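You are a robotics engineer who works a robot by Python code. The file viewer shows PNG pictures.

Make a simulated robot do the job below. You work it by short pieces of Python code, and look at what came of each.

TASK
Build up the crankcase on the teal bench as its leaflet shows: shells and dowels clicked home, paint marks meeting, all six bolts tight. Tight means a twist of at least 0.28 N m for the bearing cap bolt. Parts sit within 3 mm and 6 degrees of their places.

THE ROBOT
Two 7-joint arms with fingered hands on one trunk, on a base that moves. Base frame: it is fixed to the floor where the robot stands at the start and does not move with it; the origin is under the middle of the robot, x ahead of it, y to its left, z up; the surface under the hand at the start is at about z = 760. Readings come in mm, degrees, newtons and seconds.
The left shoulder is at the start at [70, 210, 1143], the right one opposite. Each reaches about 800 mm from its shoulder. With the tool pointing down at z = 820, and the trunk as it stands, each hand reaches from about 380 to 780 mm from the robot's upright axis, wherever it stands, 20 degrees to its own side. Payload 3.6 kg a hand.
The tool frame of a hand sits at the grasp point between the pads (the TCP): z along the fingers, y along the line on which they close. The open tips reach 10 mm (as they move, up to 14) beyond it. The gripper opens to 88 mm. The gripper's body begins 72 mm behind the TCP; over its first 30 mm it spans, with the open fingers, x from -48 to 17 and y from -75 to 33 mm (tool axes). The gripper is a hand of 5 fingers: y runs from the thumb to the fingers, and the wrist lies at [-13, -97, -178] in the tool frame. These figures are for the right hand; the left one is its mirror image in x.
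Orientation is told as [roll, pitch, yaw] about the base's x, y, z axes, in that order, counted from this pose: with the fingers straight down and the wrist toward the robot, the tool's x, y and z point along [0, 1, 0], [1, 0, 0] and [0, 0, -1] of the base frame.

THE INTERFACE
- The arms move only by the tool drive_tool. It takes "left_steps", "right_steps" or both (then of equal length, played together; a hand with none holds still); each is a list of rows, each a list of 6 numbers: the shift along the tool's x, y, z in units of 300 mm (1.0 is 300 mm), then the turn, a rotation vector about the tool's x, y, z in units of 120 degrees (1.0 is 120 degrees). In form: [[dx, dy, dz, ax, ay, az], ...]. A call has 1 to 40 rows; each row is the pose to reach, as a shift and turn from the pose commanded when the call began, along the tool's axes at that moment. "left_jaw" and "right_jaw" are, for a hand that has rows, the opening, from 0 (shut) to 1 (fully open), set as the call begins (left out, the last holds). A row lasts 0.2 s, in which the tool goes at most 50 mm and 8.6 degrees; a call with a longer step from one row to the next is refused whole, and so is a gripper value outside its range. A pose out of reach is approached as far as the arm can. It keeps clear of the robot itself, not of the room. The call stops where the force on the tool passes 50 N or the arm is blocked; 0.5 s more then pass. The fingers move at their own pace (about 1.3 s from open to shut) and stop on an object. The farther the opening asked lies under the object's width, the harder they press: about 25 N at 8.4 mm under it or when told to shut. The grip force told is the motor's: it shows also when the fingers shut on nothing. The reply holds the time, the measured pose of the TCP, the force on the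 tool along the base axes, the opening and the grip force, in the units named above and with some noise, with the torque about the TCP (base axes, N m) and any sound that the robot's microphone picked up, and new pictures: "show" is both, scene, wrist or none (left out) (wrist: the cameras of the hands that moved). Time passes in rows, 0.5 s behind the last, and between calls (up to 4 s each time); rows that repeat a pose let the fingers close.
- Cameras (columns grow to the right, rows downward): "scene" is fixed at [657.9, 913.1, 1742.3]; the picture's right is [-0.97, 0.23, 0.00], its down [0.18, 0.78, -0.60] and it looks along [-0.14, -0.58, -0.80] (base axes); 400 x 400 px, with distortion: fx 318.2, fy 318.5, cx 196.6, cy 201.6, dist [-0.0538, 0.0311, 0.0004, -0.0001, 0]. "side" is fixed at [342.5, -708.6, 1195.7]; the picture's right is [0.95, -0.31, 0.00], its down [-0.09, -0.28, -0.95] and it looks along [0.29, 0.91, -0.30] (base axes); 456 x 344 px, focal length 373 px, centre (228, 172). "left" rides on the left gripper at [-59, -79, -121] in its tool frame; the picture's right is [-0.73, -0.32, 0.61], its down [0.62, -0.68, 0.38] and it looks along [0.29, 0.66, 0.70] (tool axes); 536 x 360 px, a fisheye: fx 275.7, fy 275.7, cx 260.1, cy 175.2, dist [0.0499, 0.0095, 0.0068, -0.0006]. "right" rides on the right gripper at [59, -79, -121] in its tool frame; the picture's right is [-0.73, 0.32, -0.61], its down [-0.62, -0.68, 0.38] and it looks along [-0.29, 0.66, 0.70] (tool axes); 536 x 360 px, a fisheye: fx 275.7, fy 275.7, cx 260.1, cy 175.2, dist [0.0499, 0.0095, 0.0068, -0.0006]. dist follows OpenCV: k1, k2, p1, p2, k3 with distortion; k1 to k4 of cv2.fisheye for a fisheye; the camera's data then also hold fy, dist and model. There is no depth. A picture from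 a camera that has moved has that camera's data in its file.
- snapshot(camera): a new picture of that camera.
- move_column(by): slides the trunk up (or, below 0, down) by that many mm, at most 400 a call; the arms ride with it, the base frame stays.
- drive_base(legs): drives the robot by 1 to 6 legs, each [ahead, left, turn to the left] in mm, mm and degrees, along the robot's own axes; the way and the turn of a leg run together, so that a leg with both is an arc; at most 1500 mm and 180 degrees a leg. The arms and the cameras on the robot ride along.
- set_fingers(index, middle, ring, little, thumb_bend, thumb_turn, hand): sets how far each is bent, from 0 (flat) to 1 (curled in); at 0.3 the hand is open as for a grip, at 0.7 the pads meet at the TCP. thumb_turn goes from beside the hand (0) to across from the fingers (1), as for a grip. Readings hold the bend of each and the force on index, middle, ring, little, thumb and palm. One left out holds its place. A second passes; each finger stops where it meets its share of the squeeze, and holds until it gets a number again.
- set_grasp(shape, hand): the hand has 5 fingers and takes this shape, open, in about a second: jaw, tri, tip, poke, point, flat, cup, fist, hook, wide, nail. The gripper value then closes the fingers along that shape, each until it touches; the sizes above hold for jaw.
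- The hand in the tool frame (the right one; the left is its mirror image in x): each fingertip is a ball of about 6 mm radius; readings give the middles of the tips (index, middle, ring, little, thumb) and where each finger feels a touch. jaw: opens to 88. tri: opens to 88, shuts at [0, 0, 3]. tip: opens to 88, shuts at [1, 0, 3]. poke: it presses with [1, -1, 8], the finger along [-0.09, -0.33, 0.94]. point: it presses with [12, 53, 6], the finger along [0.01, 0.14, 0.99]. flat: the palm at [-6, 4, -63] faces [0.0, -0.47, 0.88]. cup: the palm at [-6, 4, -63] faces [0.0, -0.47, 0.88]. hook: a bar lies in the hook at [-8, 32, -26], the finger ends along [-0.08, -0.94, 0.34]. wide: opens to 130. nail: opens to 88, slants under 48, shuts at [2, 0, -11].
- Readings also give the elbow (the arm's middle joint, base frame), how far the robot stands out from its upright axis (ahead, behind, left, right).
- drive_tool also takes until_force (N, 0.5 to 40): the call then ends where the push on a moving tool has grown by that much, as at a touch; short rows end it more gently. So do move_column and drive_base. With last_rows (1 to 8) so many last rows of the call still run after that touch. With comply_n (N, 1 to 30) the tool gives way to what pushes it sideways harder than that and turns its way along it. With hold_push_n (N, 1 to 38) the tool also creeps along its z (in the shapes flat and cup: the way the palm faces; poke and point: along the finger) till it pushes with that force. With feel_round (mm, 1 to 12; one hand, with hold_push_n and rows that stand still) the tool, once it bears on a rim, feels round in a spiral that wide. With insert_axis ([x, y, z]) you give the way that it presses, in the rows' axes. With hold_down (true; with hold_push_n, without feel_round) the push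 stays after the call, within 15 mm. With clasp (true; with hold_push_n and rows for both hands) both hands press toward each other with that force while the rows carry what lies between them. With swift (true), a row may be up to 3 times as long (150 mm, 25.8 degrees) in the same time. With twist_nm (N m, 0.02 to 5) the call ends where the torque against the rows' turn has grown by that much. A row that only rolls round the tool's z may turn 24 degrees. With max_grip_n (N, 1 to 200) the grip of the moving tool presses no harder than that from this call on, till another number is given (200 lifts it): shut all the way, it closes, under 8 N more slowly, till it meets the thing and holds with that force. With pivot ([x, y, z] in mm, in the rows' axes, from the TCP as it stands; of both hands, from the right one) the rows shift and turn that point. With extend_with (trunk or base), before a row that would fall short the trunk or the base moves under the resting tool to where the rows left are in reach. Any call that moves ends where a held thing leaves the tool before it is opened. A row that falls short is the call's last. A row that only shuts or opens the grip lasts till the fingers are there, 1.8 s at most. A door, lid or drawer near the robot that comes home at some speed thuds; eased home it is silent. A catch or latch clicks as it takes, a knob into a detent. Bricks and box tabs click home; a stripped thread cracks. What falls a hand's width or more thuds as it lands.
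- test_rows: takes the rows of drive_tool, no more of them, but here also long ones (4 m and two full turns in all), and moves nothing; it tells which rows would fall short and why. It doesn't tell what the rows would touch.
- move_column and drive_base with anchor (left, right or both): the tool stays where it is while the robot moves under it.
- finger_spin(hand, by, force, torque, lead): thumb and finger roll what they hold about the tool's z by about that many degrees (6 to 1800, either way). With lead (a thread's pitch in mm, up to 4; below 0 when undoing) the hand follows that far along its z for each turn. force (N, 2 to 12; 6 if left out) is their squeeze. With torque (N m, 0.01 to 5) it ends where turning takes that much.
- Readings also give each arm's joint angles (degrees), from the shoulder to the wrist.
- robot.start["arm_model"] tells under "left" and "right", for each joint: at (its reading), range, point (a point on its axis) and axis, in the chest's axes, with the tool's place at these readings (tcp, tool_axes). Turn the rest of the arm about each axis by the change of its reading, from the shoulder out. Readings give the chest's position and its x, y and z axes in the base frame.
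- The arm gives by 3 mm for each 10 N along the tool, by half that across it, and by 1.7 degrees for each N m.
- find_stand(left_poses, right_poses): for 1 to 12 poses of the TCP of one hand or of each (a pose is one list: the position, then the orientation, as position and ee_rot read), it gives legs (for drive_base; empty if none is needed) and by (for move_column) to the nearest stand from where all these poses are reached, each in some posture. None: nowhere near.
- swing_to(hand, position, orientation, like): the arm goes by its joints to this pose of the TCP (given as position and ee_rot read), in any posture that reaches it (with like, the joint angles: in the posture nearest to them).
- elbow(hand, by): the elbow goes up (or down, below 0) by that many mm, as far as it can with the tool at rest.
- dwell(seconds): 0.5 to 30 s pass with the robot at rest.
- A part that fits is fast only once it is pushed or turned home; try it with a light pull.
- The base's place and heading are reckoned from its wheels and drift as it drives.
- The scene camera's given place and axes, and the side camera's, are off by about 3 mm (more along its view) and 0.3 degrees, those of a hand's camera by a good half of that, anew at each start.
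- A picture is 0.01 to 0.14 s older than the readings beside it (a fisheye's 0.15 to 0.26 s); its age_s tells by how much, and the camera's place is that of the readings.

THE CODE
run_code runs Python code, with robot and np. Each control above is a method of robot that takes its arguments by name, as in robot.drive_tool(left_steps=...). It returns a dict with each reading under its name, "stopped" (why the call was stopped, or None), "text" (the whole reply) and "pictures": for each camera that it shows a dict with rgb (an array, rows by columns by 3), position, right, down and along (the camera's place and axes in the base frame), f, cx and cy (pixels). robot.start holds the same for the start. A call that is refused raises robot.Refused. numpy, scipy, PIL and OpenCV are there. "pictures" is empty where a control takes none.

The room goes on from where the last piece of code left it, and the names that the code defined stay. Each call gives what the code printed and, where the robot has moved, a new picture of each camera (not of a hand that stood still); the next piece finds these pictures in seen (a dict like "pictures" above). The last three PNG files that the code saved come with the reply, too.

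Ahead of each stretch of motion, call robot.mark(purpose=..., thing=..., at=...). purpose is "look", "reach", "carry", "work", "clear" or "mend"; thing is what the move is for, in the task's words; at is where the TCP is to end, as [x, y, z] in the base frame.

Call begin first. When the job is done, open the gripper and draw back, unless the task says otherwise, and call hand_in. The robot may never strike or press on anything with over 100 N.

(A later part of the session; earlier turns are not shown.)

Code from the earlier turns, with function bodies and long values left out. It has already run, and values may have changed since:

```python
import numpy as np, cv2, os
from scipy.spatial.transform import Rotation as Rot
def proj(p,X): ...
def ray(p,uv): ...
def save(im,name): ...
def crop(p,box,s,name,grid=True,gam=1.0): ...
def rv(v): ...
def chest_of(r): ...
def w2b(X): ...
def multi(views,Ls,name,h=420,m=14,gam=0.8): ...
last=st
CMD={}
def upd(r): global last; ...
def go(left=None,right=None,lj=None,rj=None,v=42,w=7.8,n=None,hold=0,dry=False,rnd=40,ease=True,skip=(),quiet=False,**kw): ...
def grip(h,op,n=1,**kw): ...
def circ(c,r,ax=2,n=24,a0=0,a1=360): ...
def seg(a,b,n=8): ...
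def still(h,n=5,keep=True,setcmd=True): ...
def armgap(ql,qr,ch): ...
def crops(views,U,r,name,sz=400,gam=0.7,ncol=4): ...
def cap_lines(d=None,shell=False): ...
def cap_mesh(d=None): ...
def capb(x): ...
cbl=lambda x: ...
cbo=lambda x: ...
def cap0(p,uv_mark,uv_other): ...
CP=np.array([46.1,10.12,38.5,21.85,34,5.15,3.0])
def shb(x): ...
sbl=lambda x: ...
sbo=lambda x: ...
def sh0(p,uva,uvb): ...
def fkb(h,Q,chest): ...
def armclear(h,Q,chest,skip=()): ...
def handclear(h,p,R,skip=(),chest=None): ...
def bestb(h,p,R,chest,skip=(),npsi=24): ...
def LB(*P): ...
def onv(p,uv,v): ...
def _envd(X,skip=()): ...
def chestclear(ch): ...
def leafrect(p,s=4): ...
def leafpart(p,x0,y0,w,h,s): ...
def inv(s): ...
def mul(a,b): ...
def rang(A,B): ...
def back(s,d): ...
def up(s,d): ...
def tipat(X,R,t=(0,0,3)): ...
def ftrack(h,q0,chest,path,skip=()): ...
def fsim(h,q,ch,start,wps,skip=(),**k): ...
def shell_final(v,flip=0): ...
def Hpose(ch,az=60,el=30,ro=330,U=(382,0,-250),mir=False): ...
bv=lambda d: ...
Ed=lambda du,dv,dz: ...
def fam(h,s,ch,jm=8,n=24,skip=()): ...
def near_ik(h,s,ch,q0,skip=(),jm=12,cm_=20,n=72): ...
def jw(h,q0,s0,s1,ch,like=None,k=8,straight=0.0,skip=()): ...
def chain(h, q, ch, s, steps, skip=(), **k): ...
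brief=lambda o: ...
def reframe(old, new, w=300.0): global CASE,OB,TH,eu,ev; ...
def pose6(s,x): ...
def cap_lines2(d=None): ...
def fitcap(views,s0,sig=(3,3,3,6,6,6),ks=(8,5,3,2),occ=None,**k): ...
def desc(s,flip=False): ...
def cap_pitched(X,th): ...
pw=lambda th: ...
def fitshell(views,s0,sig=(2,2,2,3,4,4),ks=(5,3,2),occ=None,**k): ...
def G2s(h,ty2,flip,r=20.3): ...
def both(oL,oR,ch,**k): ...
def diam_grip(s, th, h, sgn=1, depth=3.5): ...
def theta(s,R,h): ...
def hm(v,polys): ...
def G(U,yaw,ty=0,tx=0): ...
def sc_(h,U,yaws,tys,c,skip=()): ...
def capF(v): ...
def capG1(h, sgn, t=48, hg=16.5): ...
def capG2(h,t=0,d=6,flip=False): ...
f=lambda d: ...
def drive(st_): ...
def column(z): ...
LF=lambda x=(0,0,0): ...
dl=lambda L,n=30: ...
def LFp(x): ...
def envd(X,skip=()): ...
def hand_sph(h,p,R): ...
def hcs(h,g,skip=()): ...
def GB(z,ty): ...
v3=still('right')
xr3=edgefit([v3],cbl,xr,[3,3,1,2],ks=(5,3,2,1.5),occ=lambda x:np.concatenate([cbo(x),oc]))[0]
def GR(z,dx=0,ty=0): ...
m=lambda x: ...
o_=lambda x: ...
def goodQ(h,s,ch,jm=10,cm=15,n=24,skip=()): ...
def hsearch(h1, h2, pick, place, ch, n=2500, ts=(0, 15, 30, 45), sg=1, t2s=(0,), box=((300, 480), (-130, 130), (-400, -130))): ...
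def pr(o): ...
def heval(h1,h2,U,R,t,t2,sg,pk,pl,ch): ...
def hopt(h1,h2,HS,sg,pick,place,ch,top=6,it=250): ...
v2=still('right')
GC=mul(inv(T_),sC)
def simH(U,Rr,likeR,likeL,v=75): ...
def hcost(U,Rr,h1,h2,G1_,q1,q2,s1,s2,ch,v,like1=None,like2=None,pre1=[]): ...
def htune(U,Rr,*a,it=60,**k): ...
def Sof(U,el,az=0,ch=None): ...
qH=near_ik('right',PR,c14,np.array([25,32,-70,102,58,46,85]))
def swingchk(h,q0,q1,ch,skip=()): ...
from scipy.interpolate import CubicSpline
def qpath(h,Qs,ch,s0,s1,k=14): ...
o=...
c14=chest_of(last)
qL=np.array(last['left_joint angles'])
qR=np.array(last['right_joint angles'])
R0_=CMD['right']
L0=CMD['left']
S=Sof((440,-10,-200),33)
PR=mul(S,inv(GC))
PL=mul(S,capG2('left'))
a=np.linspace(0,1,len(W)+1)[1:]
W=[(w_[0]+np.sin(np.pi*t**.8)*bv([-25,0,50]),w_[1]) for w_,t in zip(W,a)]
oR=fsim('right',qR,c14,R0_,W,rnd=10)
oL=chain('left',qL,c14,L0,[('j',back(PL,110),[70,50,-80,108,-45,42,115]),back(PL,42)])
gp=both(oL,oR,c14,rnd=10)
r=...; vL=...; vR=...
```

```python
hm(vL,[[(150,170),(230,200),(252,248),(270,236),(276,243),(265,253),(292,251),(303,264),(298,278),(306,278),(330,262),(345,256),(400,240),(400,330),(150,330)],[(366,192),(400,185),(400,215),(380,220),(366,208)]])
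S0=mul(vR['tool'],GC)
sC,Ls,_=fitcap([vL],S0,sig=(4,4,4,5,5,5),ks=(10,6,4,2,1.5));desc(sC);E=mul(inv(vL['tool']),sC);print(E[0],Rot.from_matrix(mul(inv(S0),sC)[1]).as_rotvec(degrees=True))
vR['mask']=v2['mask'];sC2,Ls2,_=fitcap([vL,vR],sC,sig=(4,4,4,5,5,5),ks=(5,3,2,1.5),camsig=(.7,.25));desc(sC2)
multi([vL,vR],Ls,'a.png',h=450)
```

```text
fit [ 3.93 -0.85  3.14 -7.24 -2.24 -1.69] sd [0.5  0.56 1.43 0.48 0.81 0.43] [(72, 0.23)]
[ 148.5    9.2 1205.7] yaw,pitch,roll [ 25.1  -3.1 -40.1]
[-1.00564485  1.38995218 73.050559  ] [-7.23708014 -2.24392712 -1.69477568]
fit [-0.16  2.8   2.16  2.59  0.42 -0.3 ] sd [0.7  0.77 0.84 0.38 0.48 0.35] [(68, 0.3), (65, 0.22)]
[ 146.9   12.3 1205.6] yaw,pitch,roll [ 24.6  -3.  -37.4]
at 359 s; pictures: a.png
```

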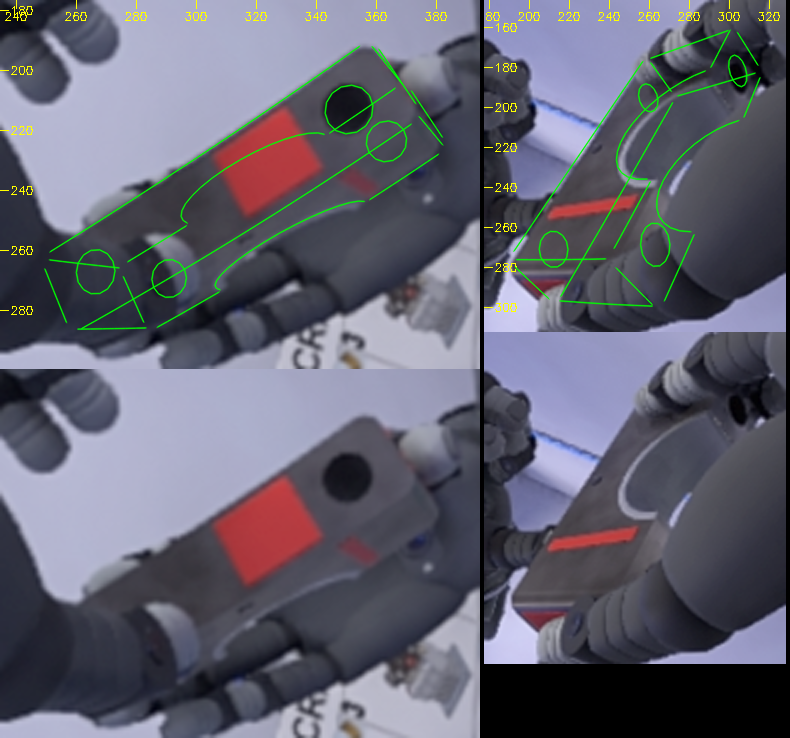

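```python
def onplane(v,uv,s,ax,val):
    d=ray(v,np.array(uv,float))@s[1];o=(v['position']-s[0])@s[1];return (o+d*(val-o[ax])/d[ax]).round(1)
for uv in ((305.5,228.5),(330,212),(341.5,232),(316.5,249)): print(onplane(vL,uv,sC,2,38.5))
for uv in ((210.5,251),(209.5,255.5),(253.5,243),(252.5,248.5)): print(onplane(vR,uv,sC2,1,-10.12))
```

```text
[-3.5 -8.2 38.5]
[-23.1  -8.2  38.5]
[-22.9   7.1  38.5]
[-3.6  7.6 38.5]
[-26.8 -10.1  35.1]
[-30.2 -10.1  33.3]
[-23.2 -10.1   4.6]
[-26.9 -10.1   3.2]
at 359 s; pictures: none, as the robot has not moved
```

```python
sb=capb(xr3)
for uv in ((179.5,268),(180.5,271),(205,258.5),(205.5,263)): print(onplane(v3,uv,sb,1,-10.12))
def cap_lines2(d=None):
    L,T,H,Rr,hb,rh,rc=CP;Ls=cap_lines()+[seg([s*(L-.3*rc),t*(T-.3*rc),2],[s*(L-.3*rc),t*(T-.3*rc),H-2],6) for s in (-1,1) for t in (-1,1)]
    Ls+=[circ([0,s*10.05,0],20,1,16,4,176) for s in (-1,1)]
    Ls+=[seg([-4.5,s*7.9,H+.1],[-22,s*7.9,H+.1],6) for s in (-1,1)]+[seg([x,-7,H+.1],[x,7,H+.1],6) for x in (-3.5,-23)]
    Ls+=[seg([x,s*(T+.1),5],[x,s*(T+.1),33],8) for s in (-1,1) for x in STR]
    return Ls
STR=(-23.3,-27.3)
sC2,Ls2,_=fitcap([vL,vR],sC2,sig=(4,4,4,5,5,5),ks=(6,4,3,2,1.5),camsig=(1,.3));desc(sC2)
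sR,LsR,_=fitcap([vR],sC2,sig=(4,4,4,5,5,5),ks=(6,4,3,2,1.5));desc(sR)
sL,LsL,_=fitcap([vL],sC2,sig=(4,4,4,5,5,5),ks=(6,4,3,2,1.5));desc(sL)
multi([vR],LsR,'a.png',h=500);multi([vL],LsL,'b.png',h=500)
```

```text
[-25.7 -10.1  38.4]
[-28.5 -10.1  33.2]
[-23.7 -10.1   4.6]
[-27.2 -10.1   0.7]
fit [-1.22 -1.83 -2.84 -1.78 -0.83  0.48] sd [0.86 0.91 0.89 0.33 0.39 0.31] [(123, 0.35), (101, 0.33)]
[ 147.2    8.9 1204.4] yaw,pitch,roll [ 25.5  -3.3 -39.3]
fit [-1.49 -0.05 -0.9   0.43 -1.42  0.35] sd [0.33 0.33 0.45 0.47 0.48 0.28] [(103, 0.29)]
[ 146.1    7.7 1203.6] yaw,pitch,roll [ 26.7  -4.2 -38.9]
fit [ 1.29 -0.66  0.53 -0.09  0.49  0.4 ] sd [0.37 0.37 0.99 0.47 0.59 0.42] [(123, 0.35)]
[ 148.4    9.3 1205.3] yaw,pitch,roll [ 25.5  -2.7 -39.4]
at 359 s; pictures: a.png, b.png
```

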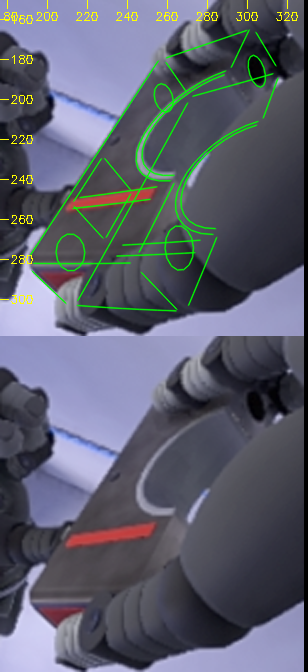

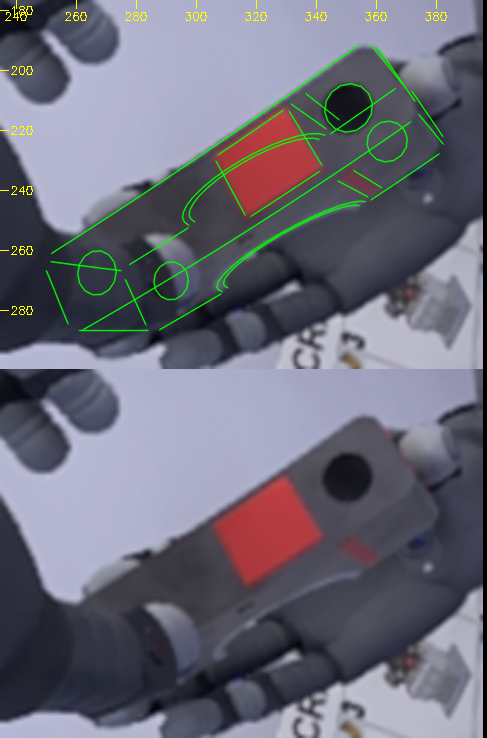

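```python
sC=(.6*sL[0]+.4*sC2[0],sC2[1]);PL=mul(sC,capG2('left',0,6.5));PL=(PL[0]+PL[1]@[0,-1.0,0],PL[1])
robot.mark(purpose='reach',thing='red bearing cap',at=[float(x) for x in PL[0]])
r=go(left=[back(PL,18),PL],v=14,rnd=6);print(r['left_fingertips'],r['right_finger forces'],r['right_force'])
vL=still('left');vR=still('right');save(crop(vL,(190,130,400,320),5,None,gam=.6),'a.png');save(crop(vR,(150,130,340,330),5,None,gam=.6),'b.png')
```

```text
t 360.8 stopped: None
left pos [ 588.3  351.4 1231.1] bench [ 136.1   28.2 1231.1] rot [4.5, -39.1, -54.8] F [0.1, 0.4, -1.4] T [0.01, -0.02, 0.06] w 39.9 gf 0.1 ff [0.0, 0.1, 0.0, 0.0, 0.0, 0.1] 
   q [71.3, 52.7, -84.3, 111.9, -34.1, 30.3, 101.7] clear 201.0 self
   right_touch : [[-0.1, 38.2, 6.4], [-11.2, 52.6, 2.3], [-23.9, 50.9, -6.6], None, [0.6, -37.4, -18.8]]
   left joints allow a turn about the tool's z of : [360.0, -230.0]
[[-7.4, 24.9, 3.0], [7.4, 25.9, 2.9], [20.3, -5.7, -45.1], [31.4, -6.7, -52.6], [0.0, -25.3, 2.5]] [1.6, 19.7, 15.6, 0.0, 34.8, 0.0] [0.3, 0.7, -3.5]
at 361 s; pictures: scene, left, side, a.png, b.png
```

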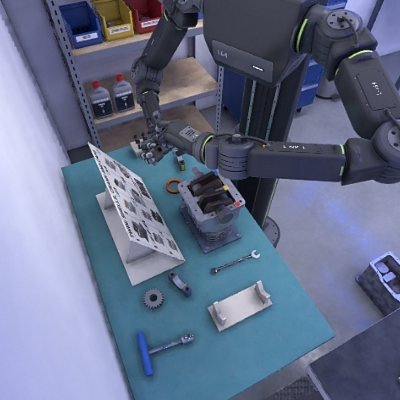

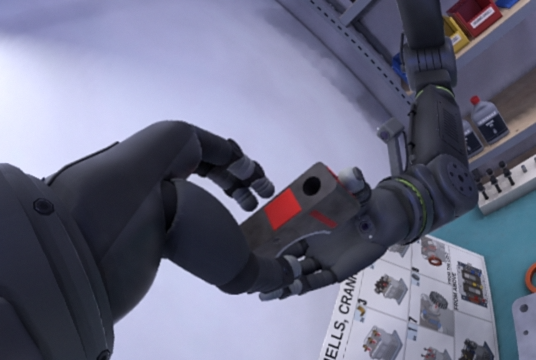

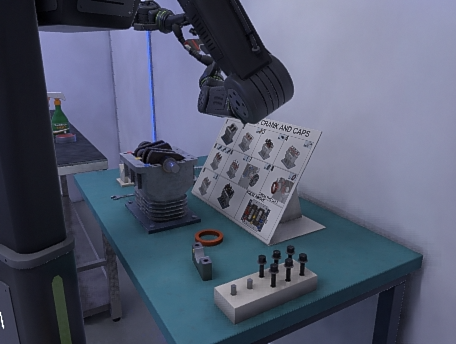

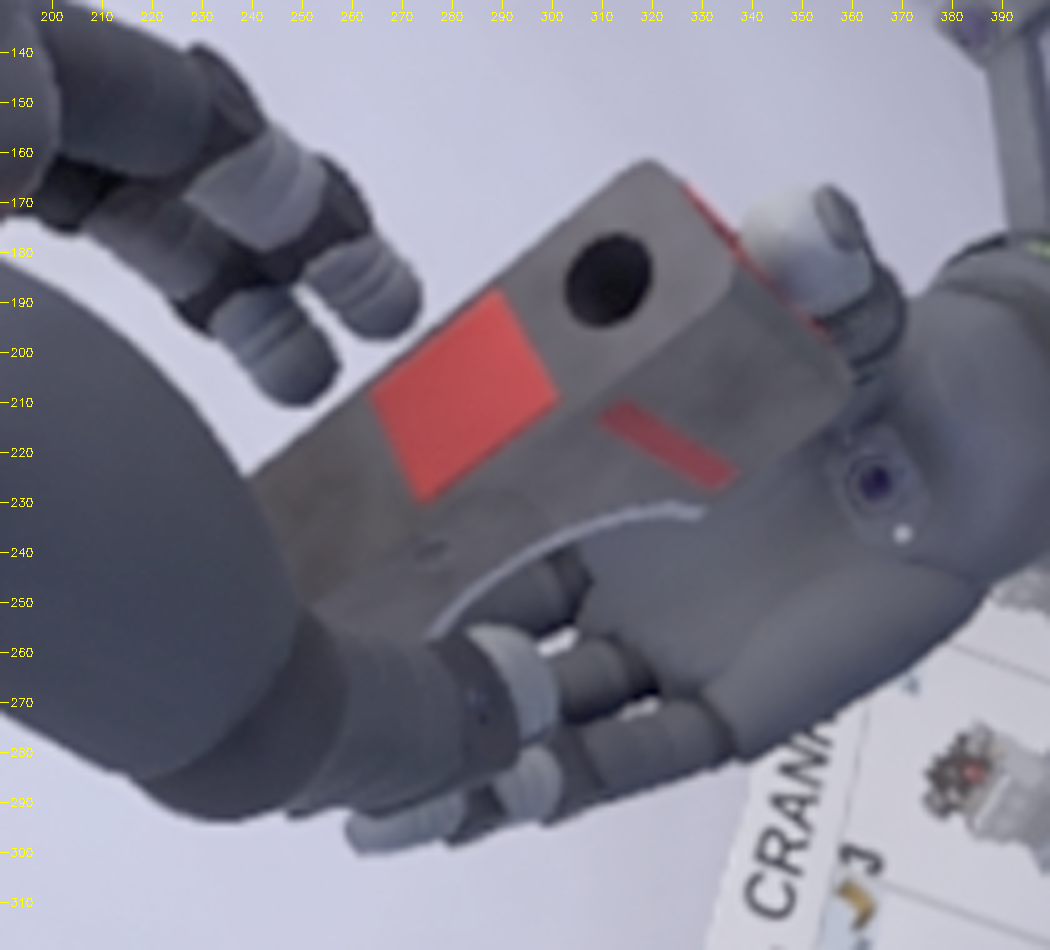

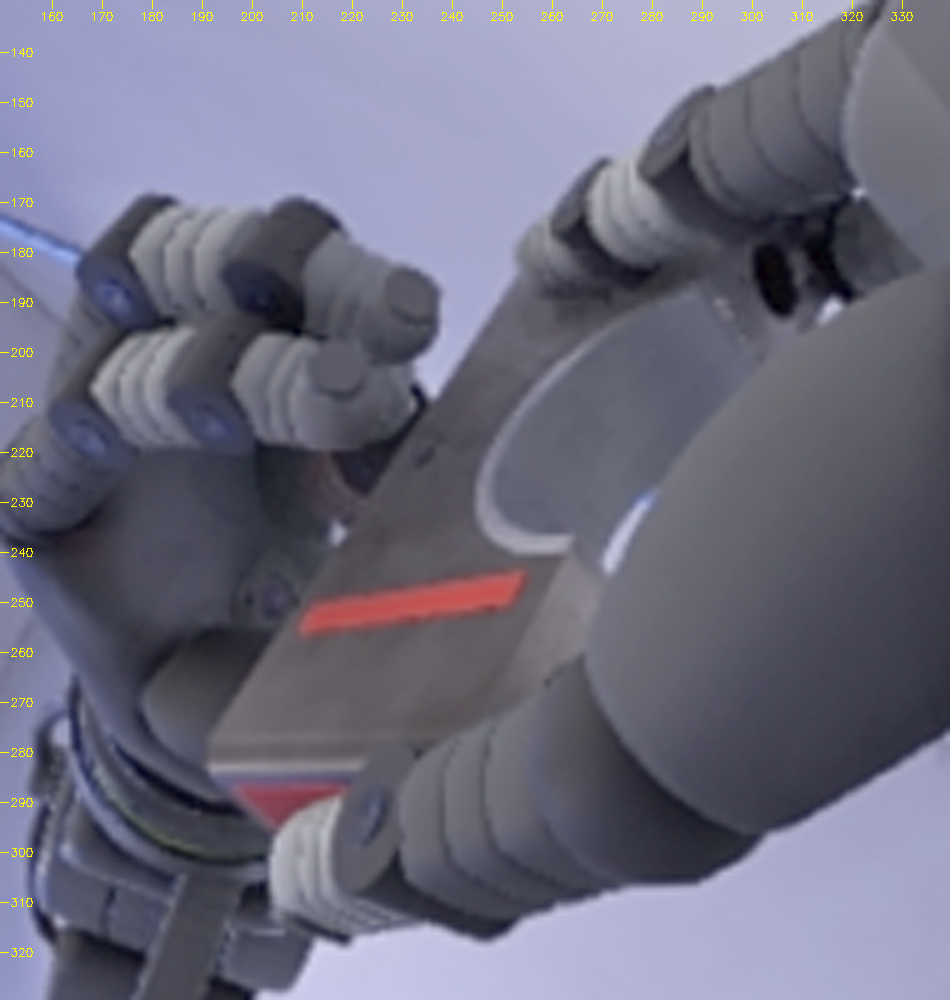

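```python
def maskL(v): hm(v,[[(150,170),(225,200),(240,222),(250,248),(262,256),(290,253),(303,264),(298,282),(298,330),(150,330)]])
maskL(vL);vL['mask'][160:210,338:375]=1;vR['mask']=v2['mask'].copy();cv2.fillPoly(vR['mask'],[np.array([(160,160),(245,170),(232,210),(222,228),(160,240)],np.int32)],1)
sL,LsL,_=fitcap([vL],sC,sig=(3,3,3,3,3,3),ks=(5,3,2,1.5));sR,_,_=fitcap([vR],sR,sig=(3,3,3,3,3,3),ks=(4,3,2,1.5))
tp=np.array(last['left_fingertips'])[[0,1,4]]@vL['tool'][1].T+vL['tool'][0]
print('by left cam',((tp-sL[0])@sL[1]).round(1));print('by right cam + kinematics',((tp-sR[0])@sR[1]).round(1))
print(proj(vR,tp).round(1),[onplane(vR,uv,sR,1,-25.5) for uv in ((216,209),(227.5,192.5))])
desc(sL);desc(sR);desc(mul(vL['tool'],inv(capG2('left',0,6.5))))
```

```text
fit [ 0.04 -0.6   0.93  0.25  0.34  0.11] sd [0.48 0.47 0.65 0.53 0.68 0.6 ] [(109, 0.43)]
fit [-0.12 -0.02  0.26 -0.37  0.35  0.04] sd [0.36 0.35 0.45 0.42 0.47 0.3 ] [(102, 0.39)]
by left cam [[ -7.9 -23.   31.1]
 [  6.9 -24.   31.3]
 [ -0.3  27.2  31.5]]
by right cam + kinematics [[ -4.7 -24.   33.1]
 [ 10.1 -25.1  32.9]
 [  3.   26.2  33.5]]
[[217.  208.5]
 [227.9 191.1]
 [267.7 256.6]] [array([ -7.7, -25.5,  30.3]), array([  7.5, -25.5,  31.2])]
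[ 147.8    9.2 1206. ] yaw,pitch,roll [ 25.4  -3.  -39. ]
[ 145.9    7.8 1203.8] yaw,pitch,roll [ 26.5  -3.9 -39.3]
[ 147.4   10.1 1204.3] yaw,pitch,roll [ 25.6  -3.4 -39.2]
at 361 s; pictures: none, as the robot has not moved
```

```python
s0=CMD['left'];T=(s0[0]+s0[1]@[0,-.4,-.7],s0[1])
r=go(left=[T],lj=0.0,hold=3,max_grip_n=200);print(r['left_fingertips'],r['left_touch'],r['left_mean force'],r['right_mean force'],r['right_finger forces'])
```

```text
t 363.6 stopped: None
left pos [ 588.4  351.1 1231.2] bench [ 136.1   27.8 1231.2] rot [4.5, -39.1, -54.9] F [0.3, -0.9, 1.2] T [0.0, 0.02, -0.01] w 13.3 gf 24.5 ff [13.6, 13.0, 0.0, 0.0, 24.0, 0.0] 
   q [71.3, 52.7, -84.3, 112.0, -34.1, 30.3, 101.6] clear 200.0 self
   left_mean force : [0.53, -1.0, 1.05]
   left_touch : [[-5.5, 9.8, 3.4], [4.0, 10.4, 3.1], None, None, [-0.1, -10.7, 1.8]]
   right_mean force : [-0.43, 1.02, -4.56]
   right_touch : [[-0.5, 37.6, 6.4], [-9.7, 52.5, 1.7], [-24.6, 50.8, -6.5], None, [1.5, -38.2, -19.9]]
   left joints allow a turn about the tool's z of : [360.0, -230.0]
[[-5.2, 12.5, 2.3], [3.6, 12.4, 2.4], [20.4, -5.3, -53.7], [30.4, -6.7, -57.9], [0.5, -13.6, 2.0]] [[-5.5, 9.8, 3.4], [4.0, 10.4, 3.1], None, None, [-0.1, -10.7, 1.8]] [0.53, -1.0, 1.05] [-0.43, 1.02, -4.56] [1.3, 20.0, 15.7, 0.0, 34.7, 0.1]
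at 364 s; pictures: scene, left, side
```

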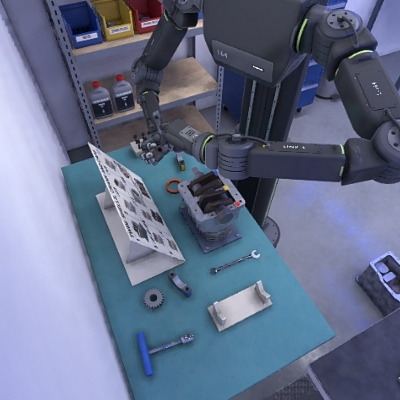

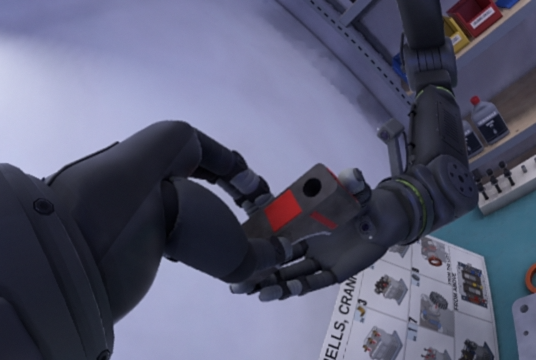

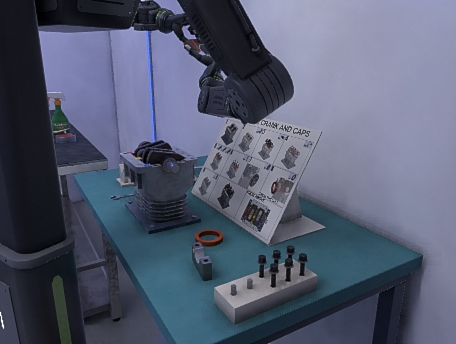

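```python
robot.mark(purpose='clear',thing='red bearing cap',at=[float(x) for x in back(CMD['right'],60)[0]])
r=grip('right',0.88);print(r['left_fingertips'],r['left_touch'],r['left_finger forces'])
vL=still('left');print(last['left_mean force'],last['right_mean force'],last['left_touch'])
hm(vL,[[(150,170),(225,200),(240,222),(250,240),(282,236),(290,262),(285,275),(285,330),(150,330)],[(225,160),(275,185),(275,200),(250,215),(225,200)]])
sL,LsL,_=fitcap([vL],sL,sig=(3,3,3,6,6,3),ks=(8,5,3,2,1.5));GL=mul(inv(vL['tool']),sL);desc(sL);multi([vL],LsL,'a.png',h=500)
print(((np.array(last['left_fingertips'])[[0,1,4]]-GL[0])@GL[1]).round(1))
```

```text
t 366.4 stopped: None
right pos [ 591.8  334.9 1223.6] bench [ 136.    11.3 1223.6] rot [129.6, -7.4, 31.4] F [-0.5, 0.1, 1.0] T [-0.03, -0.03, 0.0] w 115.4 gf 0.1 ff [0.1, 0.0, 0.0, 0.1, 0.0, 0.0] 
   q [16.0, 31.3, -58.1, 102.3, 44.6, 42.9, 92.1] clear 101.0 crk
   tips [[4.7, 61.7, -5.6], [-8.9, 64.6, -5.4], [-22.7, 64.3, -7.9], [-36.5, 58.9, -25.8], [0.0, -65.0, -5.9]] bend [0.21, 0.21, 0.19, 0.1, 0.0, 1.0]
   left_mean force : [0.0, -0.22, 0.03]
   left_touch : [[-7.4, 8.4, 2.1], [6.8, 10.1, 3.1], None, None, [3.0, -11.9, 2.2]]
   right_mean force : [0.01, 0.29, -0.84]
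   right joints allow a turn about the tool's z of : [70.0, -60.0]
[[-7.6, 11.5, 3.4], [6.9, 12.8, 2.5], [20.3, -3.7, -55.4], [30.9, -3.5, -59.2], [4.1, -14.7, 1.6]] [[-7.4, 8.4, 2.1], [6.8, 10.1, 3.1], None, None, [3.0, -11.9, 2.2]] [8.7, 13.1, 0.0, 0.0, 23.9, 0.0]
[-0.03, 0.42, -0.47] [-0.24, 0.2, -0.28] [[-8.7, 9.3, 3.3], [8.8, 6.1, 2.3], None, None, [-5.0, -12.1, 2.2]]
fit [-2.95  2.54 -1.89  1.31  3.27  7.81] sd [0.27 0.45 0.6  0.45 0.44 0.5 ] [(113, 0.3)]
[ 145.     8.8 1202.8] yaw,pitch,roll [ 29.5   4.4 -37.7]
[[ -8.5 -11.3  32.9]
 [  9.8 -10.8  34.6]
 [ -2.   16.5  33.1]]
at 367 s; pictures: scene, right, side, a.png
```

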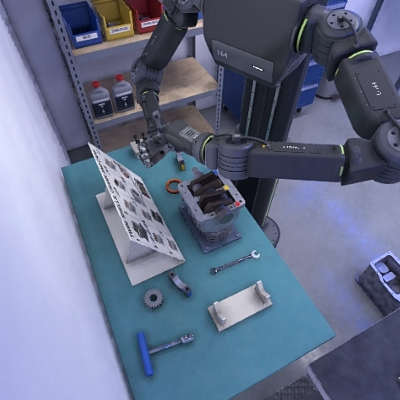

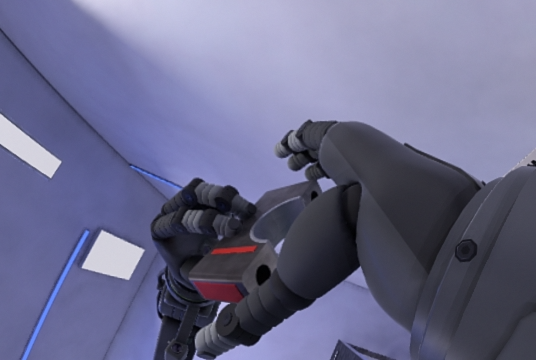

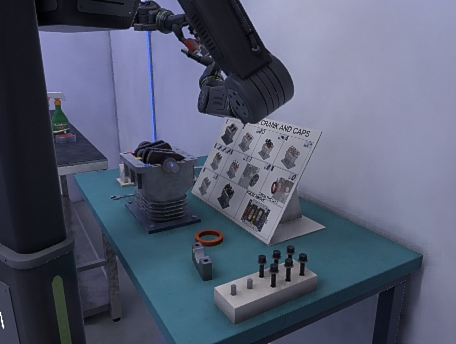

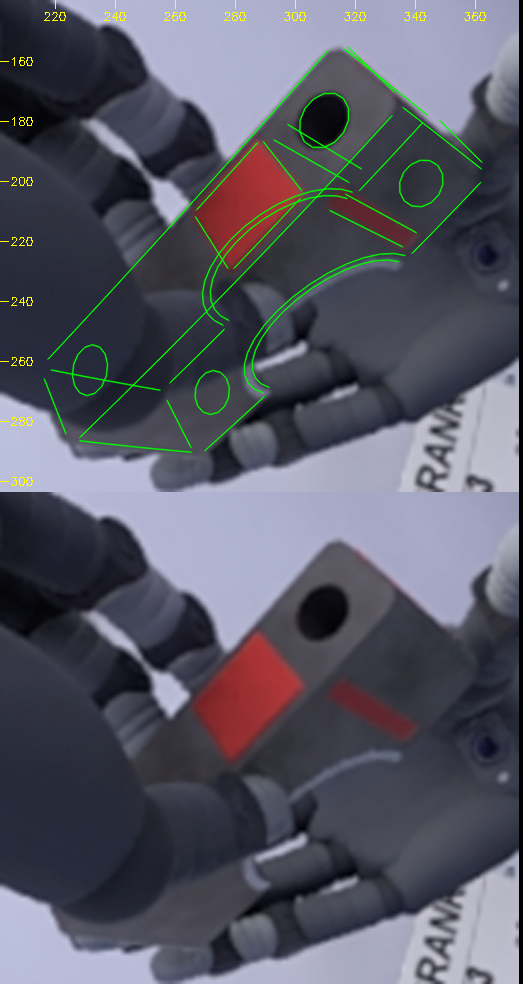

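```python
for i in range(3):
    r=upd(robot.dwell(seconds=0.5));print(r['clock'],r['left_mean force'],r['left_torque'],r['right_mean force'],r['left_fingertips'],r['left_touch'],r['left_finger forces'],r.get('right_touch'),r['left_gripper_width'])
last['_dw']=True
vL=still('left',2);vR=still('right',2);save(crop(vL,(190,130,400,320),5,None,gam=.6),'a.png');save(crop(vR,(150,130,340,330),5,None,gam=.6),'b.png')
```

```text
367.4 [0.19, 0.27, 0.17] [0.05, 0.01, 0.01] [-0.06, -0.17, -0.26] [[-7.8, 13.1, 2.7], [7.8, 11.8, 3.5], [20.3, -3.7, -55.4], [30.9, -3.5, -59.2], [-2.9, -15.7, 2.0]] [[-7.9, 10.4, 2.8], [6.7, 8.5, 2.9], None, None, [-2.6, -10.2, 2.4]] [10.4, 12.0, 0.1, 0.0, 25.6, 0.0] None 12.2
367.9 [0.18, -0.17, 0.13] [-0.01, 0.01, -0.03] [-0.06, -0.2, -0.15] [[-7.8, 13.1, 2.7], [7.8, 11.8, 3.5], [20.3, -3.7, -55.4], [30.9, -3.5, -59.2], [-2.9, -15.7, 2.0]] [[-7.4, 9.4, 2.3], [7.4, 8.9, 3.1], None, None, [-2.6, -11.8, 2.0]] [10.5, 12.0, 0.0, 0.1, 25.7, 0.0] None 12.2
368.5 [-0.16, 0.48, -0.05] [-0.02, -0.02, -0.02] [0.29, -0.59, 0.02] [[-7.0, 11.9, 2.7], [6.0, 13.3, 2.3], [20.3, -3.7, -55.4], [30.9, -3.5, -59.2], [1.6, -14.4, 2.9]] [[-8.1, 9.1, 3.2], [7.1, 10.4, 3.3], None, None, [2.2, -10.9, 2.4]] [9.1, 13.2, 0.1, 0.0, 24.6, 0.0] None 12.8
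at 368 s; pictures: scene, side, a.png, b.png
```

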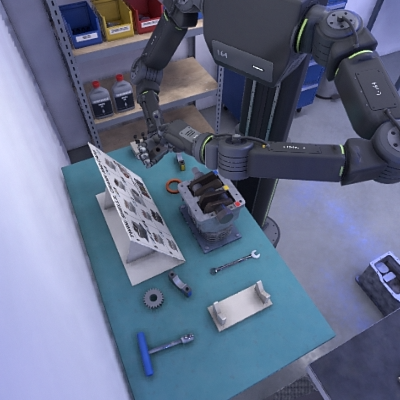

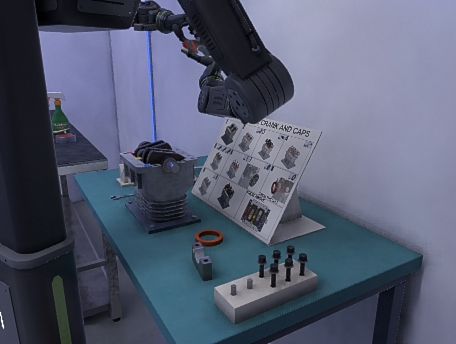

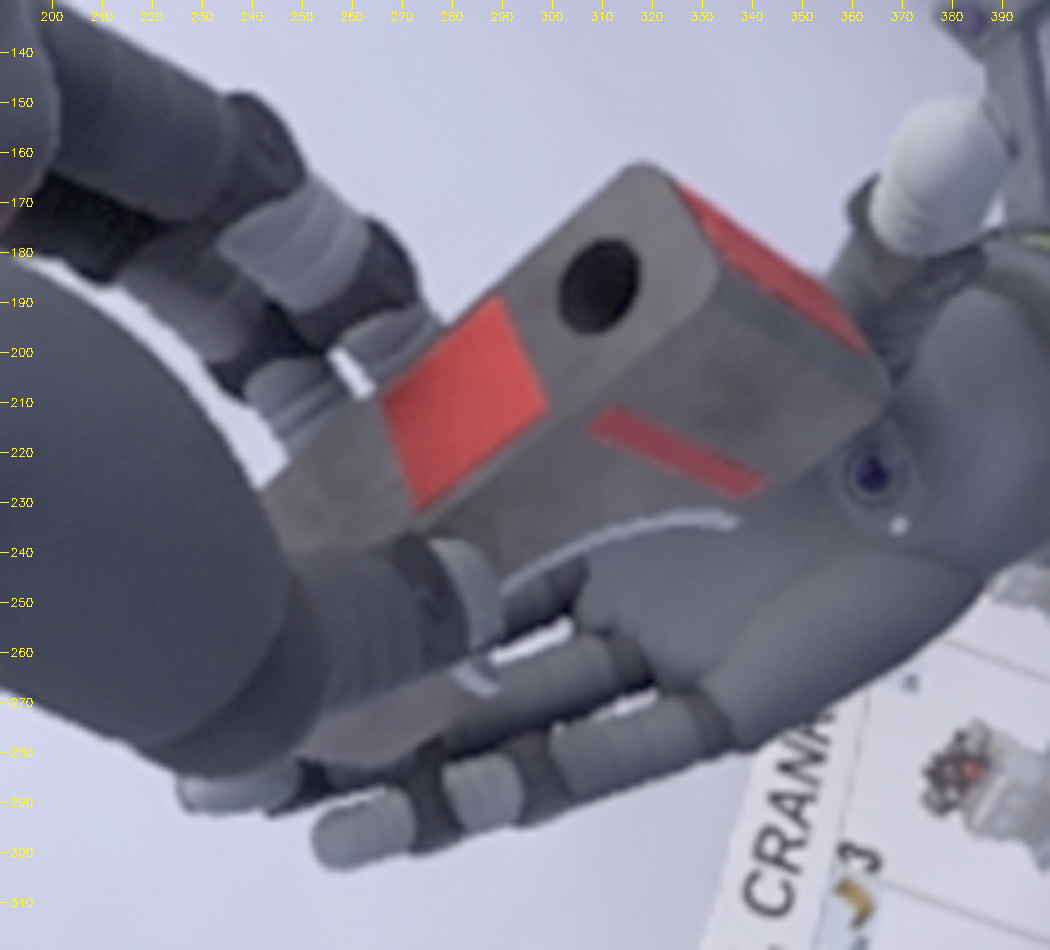

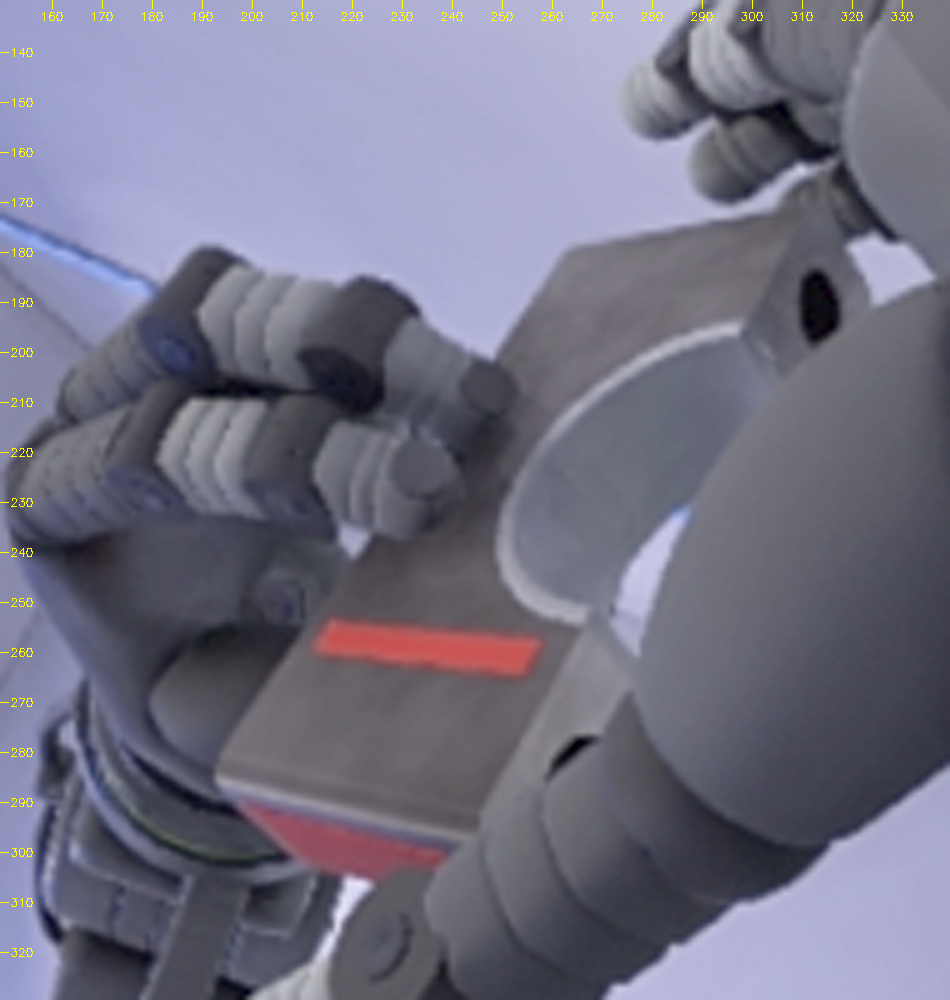

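```python
hm(vL,[[(150,170),(225,200),(240,222),(250,240),(282,236),(292,262),(255,276),(255,330),(150,330)],[(225,160),(275,185),(275,198),(250,218),(225,200)]])
s1_=(sL[0],sL[1]@rv([0,0,-8]))
sL2,LsL,_=fitcap([vL],s1_,sig=(3,3,3,8,8,8),ks=(10,8,5,3,2,1.5));GL=mul(inv(vL['tool']),sL2);desc(sL2);multi([vL],LsL,'a.png',h=400)
print(((np.array(last['left_fingertips'])[[0,1,4]]-GL[0])@GL[1]).round(1))
hm(vR,[[(150,170),(235,180),(255,205),(240,236),(215,240),(150,240)],[(536,150),(340,185),(310,205),(285,240),(274,275),(245,295),(225,305),(190,335),(536,360)],[(270,130),(275,160),(315,172),(340,180),(400,100)]])
sR2,LsR,_=fitcap([vR],sL2,sig=(3,3,3,8,8,8),ks=(10,8,5,3,2,1.5));desc(sR2);multi([vR],LsR,'b.png',h=400)
tp=np.array(last['left_fingertips'])[[0,1,4]]@vL['tool'][1].T+vL['tool'][0];print(((tp-sR2[0])@sR2[1]).round(1))
```

```text
fit [ 0.25  1.57 -0.21  4.19  2.56 -2.33] sd [0.28 0.33 0.53 0.45 0.39 0.36] [(116, 0.35)]
[ 144.8    9.9 1201.7] yaw,pitch,roll [ 19.8   0.2 -33.7]
[[ -7.1 -10.5  33.4]
 [  5.8 -11.2  35.3]
 [  0.4  16.1  31.6]]
fit [-3.34  1.16 -0.99 -1.59 -0.12 -0.11] sd [0.24 0.33 0.35 0.46 0.32 0.3 ] [(115, 0.28)]
[ 141.5    9.1 1200.2] yaw,pitch,roll [ 19.8   0.1 -35.3]
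[[ -3.7 -12.6  34. ]
 [  9.3 -13.4  35.9]
 [  3.8  14.   33. ]]
at 368 s; pictures: a.png, b.png
```

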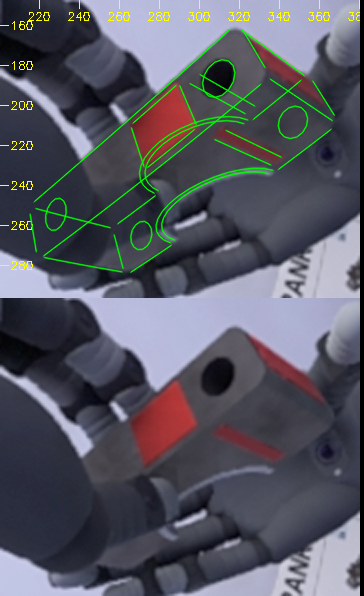

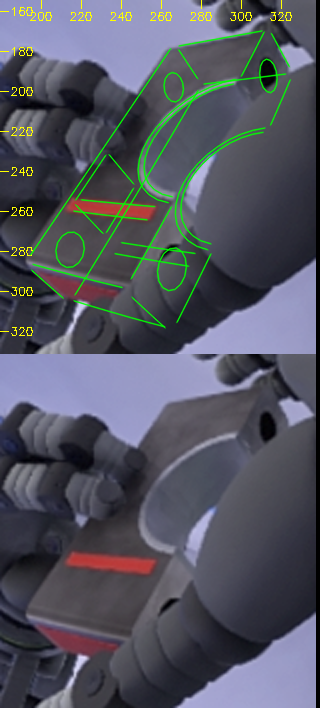

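```python
s0=CMD['left'];z=s0[1][:,2];ax=np.cross(z,[0,0,-1.]);ang=np.degrees(np.arcsin(np.linalg.norm(ax)));Rn=rv(ax/np.linalg.norm(ax)*ang)@s0[1]
T=tipat(s0[0]+s0[1]@[0,0,14]+[0,0,4],Rn,(0,0,14));o=fsim('left',np.array(last['left_joint angles']),chest_of(last),s0,[T]);print(brief(o),armgap(o['q'],np.array(last['right_joint angles']),chest_of(last)))
robot.mark(purpose='carry',thing='red bearing cap',at=[float(x) for x in mul(capF(75),capG2('left'))[0]])
r=go(left=[T],w=7);print(r['left_fingertips'],r['left_touch'],r['left_finger forces'],r.get('right_touch'))
vL=still('left',3);print(last['left_fingertips'],last['left_touch'],last['left_mean force'])
hm(vL,[[(150,170),(225,200),(240,222),(250,240),(282,236),(292,262),(255,276),(255,330),(150,330)],[(225,160),(275,185),(275,198),(250,218),(225,200)]])
sL2,LsL,_=fitcap([vL],mul(vL['tool'],GL),sig=(3,3,3,8,8,8),ks=(10,8,5,3,2,1.5));GL=mul(inv(vL['tool']),sL2);desc(sL2);multi([vL],LsL,'a.png',h=400)
print(((np.array(last['left_fingertips'])[[0,1,4]]-GL[0])@GL[1]).round(1))
```

```text
{'q': [111, 34, -114, 108, -57, 40, 148], 'jm': 24.0, 'c': 226.0, 'hc': 203.0, 'err': 0.4, 'n': 7.0} 47.87090680828803
t 370.7 stopped: None
left pos [ 595.   344.5 1237.5] bench [ 141.1   20.  1237.5] rot [0.1, 0.0, -53.6] F [-0.6, 0.4, -3.7] T [-0.01, -0.01, 0.01] w 12.8 gf 24.5 ff [13.0, 9.7, 0.0, 0.0, 23.0, 0.0] 
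   q [111.4, 33.6, -113.6, 109.0, -57.1, 40.3, 147.9] clear 204.0 self
   left_touch : [[-10.0, 9.7, 4.6], [12.0, 6.3, 2.3], None, None, [-4.9, -12.7, 2.8]]
   left joints allow a turn about the tool's z of : [70.0, -30.0]
[[-9.0, 12.8, 4.0], [13.5, 8.6, 2.0], [20.3, -3.7, -55.4], [30.9, -3.5, -59.2], [-5.2, -14.8, 2.6]] [[-10.0, 9.7, 4.6], [12.0, 6.3, 2.3], None, None, [-4.9, -12.7, 2.8]] [13.0, 9.7, 0.0, 0.0, 23.0, 0.0] None
[[-9.0, 12.8, 4.0], [8.8, 12.8, 3.0], [20.3, -3.7, -55.4], [30.9, -3.5, -59.2], [-0.8, -14.5, 2.1]] [[-8.3, 10.6, 4.1], [8.0, 10.3, 2.6], None, None, [-0.3, -11.0, 2.3]] [-0.29, -0.84, -3.55]
fit [-3.36 -1.57 -0.32 -2.93  0.98  5.08] sd [0.34 0.34 0.53 0.38 0.38 0.32] [(122, 0.37)]
[ 135.1   18.3 1202.4] yaw,pitch,roll [27.1  7.1  2.7]
[[ -7.  -11.1  31.6]
 [ 10.5 -11.9  34.8]
 [  2.3  15.9  33.4]]
at 371 s; pictures: scene, left, side, a.png
```

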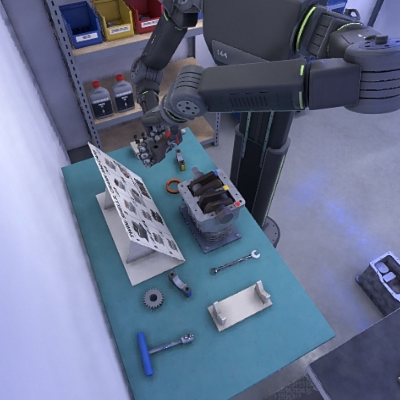

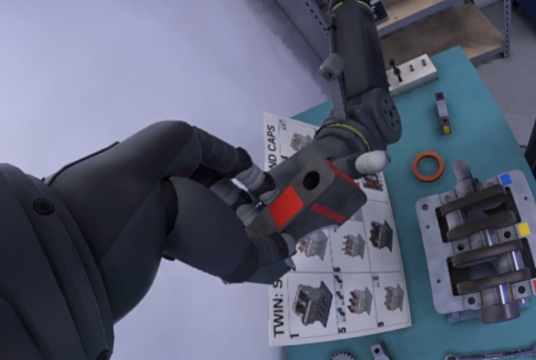

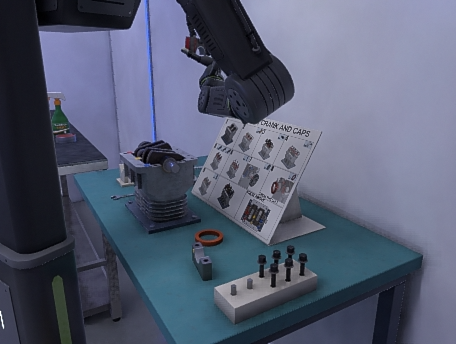

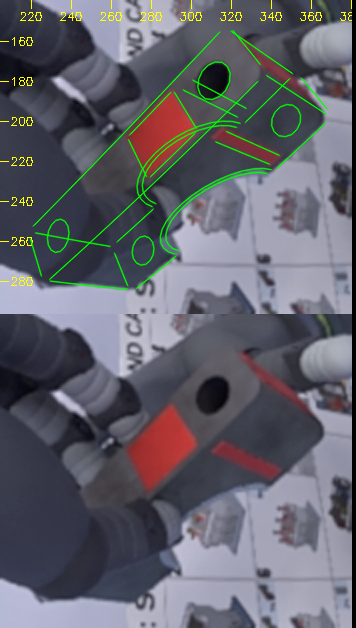

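```python
def tp3(h,r=None):
    r=r or last;t=np.array(r[h+'_fingertips'])[[0,1,4]];return t.tolist(),[r[h+'_finger forces'][i] for i in (0,1,4)],r[h+'_gripper_width']
r=upd(robot.drive_tool(left_steps=[[0]*6],max_grip_n=14));print(r['clock'],tp3('left'),r['left_force'])
for i in range(2):
    r=upd(robot.dwell(seconds=0.5));print(r['clock'],tp3('left'),r['left_mean force'])
last['_dw']=True
vL=still('left',3)
hm(vL,[[(150,170),(225,200),(240,222),(250,240),(282,236),(292,262),(255,276),(255,330),(150,330)],[(225,160),(275,185),(275,198),(250,218),(225,200)]])
sL2,LsL,_=fitcap([vL],mul(vL['tool'],GL),sig=(3,3,3,8,8,8),ks=(10,8,5,3,2,1.5));GL=mul(inv(vL['tool']),sL2);desc(sL2);multi([vL],LsL,'a.png',h=400)
print(((np.array(last['left_fingertips'])[[0,1,4]]-GL[0])@GL[1]).round(1))
```

```text
372.0 ([[-8.2, 13.7, 4.8], [7.9, 11.2, 3.3], [-0.8, -14.5, 2.1]], [7.6, 7.1, 15.3], 12.7) [-0.3, -0.5, -4.2]
372.5 ([[-8.7, 11.8, 2.9], [6.9, 12.0, 2.7], [-0.2, -15.1, 2.0]], [6.2, 6.1, 12.9], 13.4) [0.23, -0.17, -3.83]
373.0 ([[-9.2, 13.3, 4.7], [9.5, 12.0, 3.2], [-0.2, -15.1, 2.0]], [6.5, 5.6, 12.8], 14.2) [0.18, 0.23, -3.45]
fit [ 2.18 -0.95 -1.9  -3.28 -3.7  -1.11] sd [0.29 0.33 0.54 0.39 0.37 0.29] [(128, 0.34)]
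[ 137.2   18.2 1200.3] yaw,pitch,roll [25.9  3.4 -0.7]
[[ -7.  -12.7  32.7]
 [ 11.6 -12.   35.3]
 [  2.7  15.4  36.3]]
at 373 s; pictures: scene, side, a.png
```

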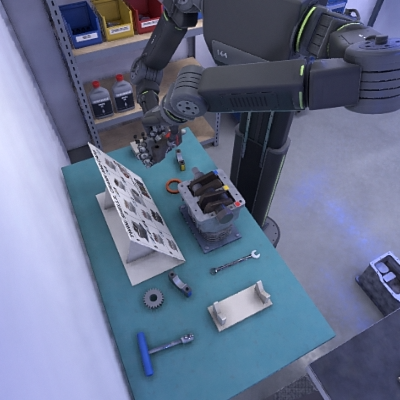

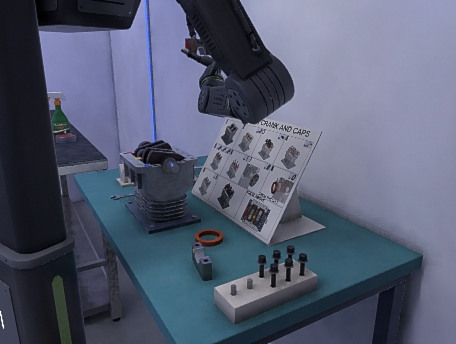

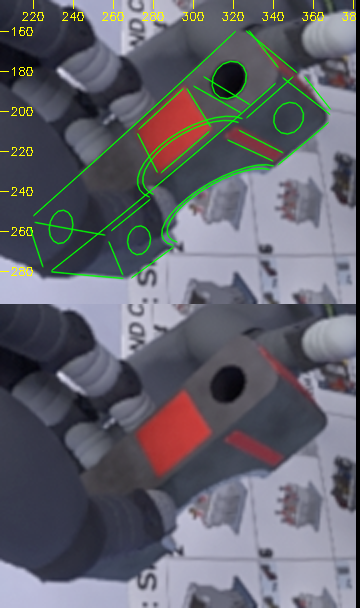

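```python
vR=still('right',3);print(last['clock'])
hm(vR,[[(536,150),(340,185),(310,205),(285,240),(274,275),(245,295),(225,305),(190,335),(536,360)],[(270,130),(275,160),(315,172),(340,180),(400,100)]])
sR2,LsR,_=fitcap([vR],(sL2[0]+bv([-2.5,-1,-1.5]),sL2[1]),sig=(3,3,3,5,5,5),ks=(8,5,3,2,1.5));desc(sR2);multi([vR],LsR,'b.png',h=400)
T_=vR['tool'];E=mul(inv(sR2),T_);print(E[0],E[1].round(2))
shut=np.array([[5,52,2],[-9,52,3],[-23,52,0],[-36,50,-16],[0,-52,1]])
print((shut@E[1].T+E[0]).round(1));print((np.array(last['right_fingertips'])@E[1].T+E[0]).round(1))
```

```text
373.0
fit [ 1.24  2.    1.69 -3.06  0.38 -0.3 ] sd [0.3  0.56 0.25 0.79 0.36 0.33] [(95, 0.3)]
[ 135.    19.6 1200.4] yaw,pitch,roll [25.5  3.8 -3.8]
[-3.2490817  -9.96204198 22.90838406] [[-0.22  0.97 -0.03]
 [-0.67 -0.13  0.73]
 [ 0.71  0.18  0.68]]
[[ 46.3 -18.4  37.4]
 [ 49.3  -8.3  28.2]
 [ 52.5  -1.1  16.3]
 [ 54.   -3.8  -4.2]
 [-54.   -2.7  14. ]]
[[ 56.  -25.   33.8]
 [ 61.9 -16.1  24.9]
 [ 64.7  -8.6  13.3]
 [ 63.1 -11.7  -9.6]
 [-66.4  -6.1   6.9]]
at 373 s; pictures: b.png
```

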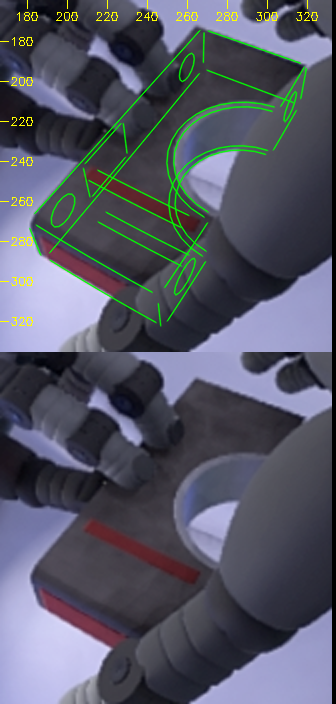

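```python
sC=(sR2[0],sL2[1]);T=mul(sC,capG1('right',1,47,17));T=(T[0]+T[1]@[0,1.0,0],T[1]);print(w2b(T[0])-w2b(CMD['right'][0]),rang(T[1],CMD['right'][1]) if False else '')
robot.mark(purpose='mend',thing='red bearing cap',at=[float(x) for x in T[0]])
r=go(left=[CMD['left']],right=[T],max_grip_n=200,ease=False,quiet=True);print(r['clock'],r['stopped'],tp3('left'),r['right_finger forces'])
r=grip('right',0.58);print(tp3('left'),r['left_touch'])
vL=still('left',3);vR=still('right',3);print(last['left_mean force'],last['right_mean force'])
save(crop(vL,(190,130,400,320),5,None,gam=.6),'a.png');save(crop(vR,(150,130,340,330),5,None,gam=.6),'b.png')
```

```text
[ 1.1537002   6.82290279 -2.3455741 ] 
373.9 None ([[-7.2, 11.7, 3.1], [4.1, 11.4, 2.6], [-1.0, -15.2, 2.4]], [12.2, 13.1, 24.8], 10.4) [0.0, 0.0, 0.0, 0.0, 0.1, 0.0]
t 375.4 stopped: None
right pos [ 591.4  342.3 1221.6] bench [ 137.2   18.6 1221.6] rot [132.0, 3.5, 38.3] F [-0.3, -2.6, 0.0] T [-0.03, -0.01, 0.04] w 85.7 gf 24.7 ff [14.5, 6.9, 3.8, 0.0, 27.8, 0.0] 
   q [16.6, 32.8, -59.3, 105.2, 50.1, 36.8, 98.9] clear 108.0 crk
   tips [[5.7, 51.4, 0.7], [-10.4, 51.3, 1.7], [-23.3, 52.4, -1.1], [-35.5, 46.2, -14.8], [1.0, -49.8, 1.3]] bend [0.3, 0.29, 0.29, 0.33, 0.37, 0.97]
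   left_mean force : [-0.17, 1.07, -3.39]
   left_touch : [[-7.4, 8.0, 3.1], [10.3, 7.7, 3.3], None, None, [-0.1, -12.1, 4.1]]
   right_mean force : [0.2, -0.8, -0.02]
   right_touch : [[5.3, 47.6, -3.7], [-9.9, 48.1, 2.0], [-23.0, 47.9, -2.1], None, [1.2, -44.0, -7.7]]
   right joints allow a turn about the tool's z of : [60.0, -70.0]
([[-8.1, 11.0, 2.8], [9.9, 10.8, 3.2], [0.1, -14.9, 1.6]], [11.5, 10.6, 25.3], 10.3) [[-7.4, 8.0, 3.1], [10.3, 7.7, 3.3], None, None, [-0.1, -12.1, 4.1]]
[1.04, 3.17, -2.9] [-1.03, -2.94, 0.18]
at 376 s; pictures: scene, right, left, side, a.png, b.png
```

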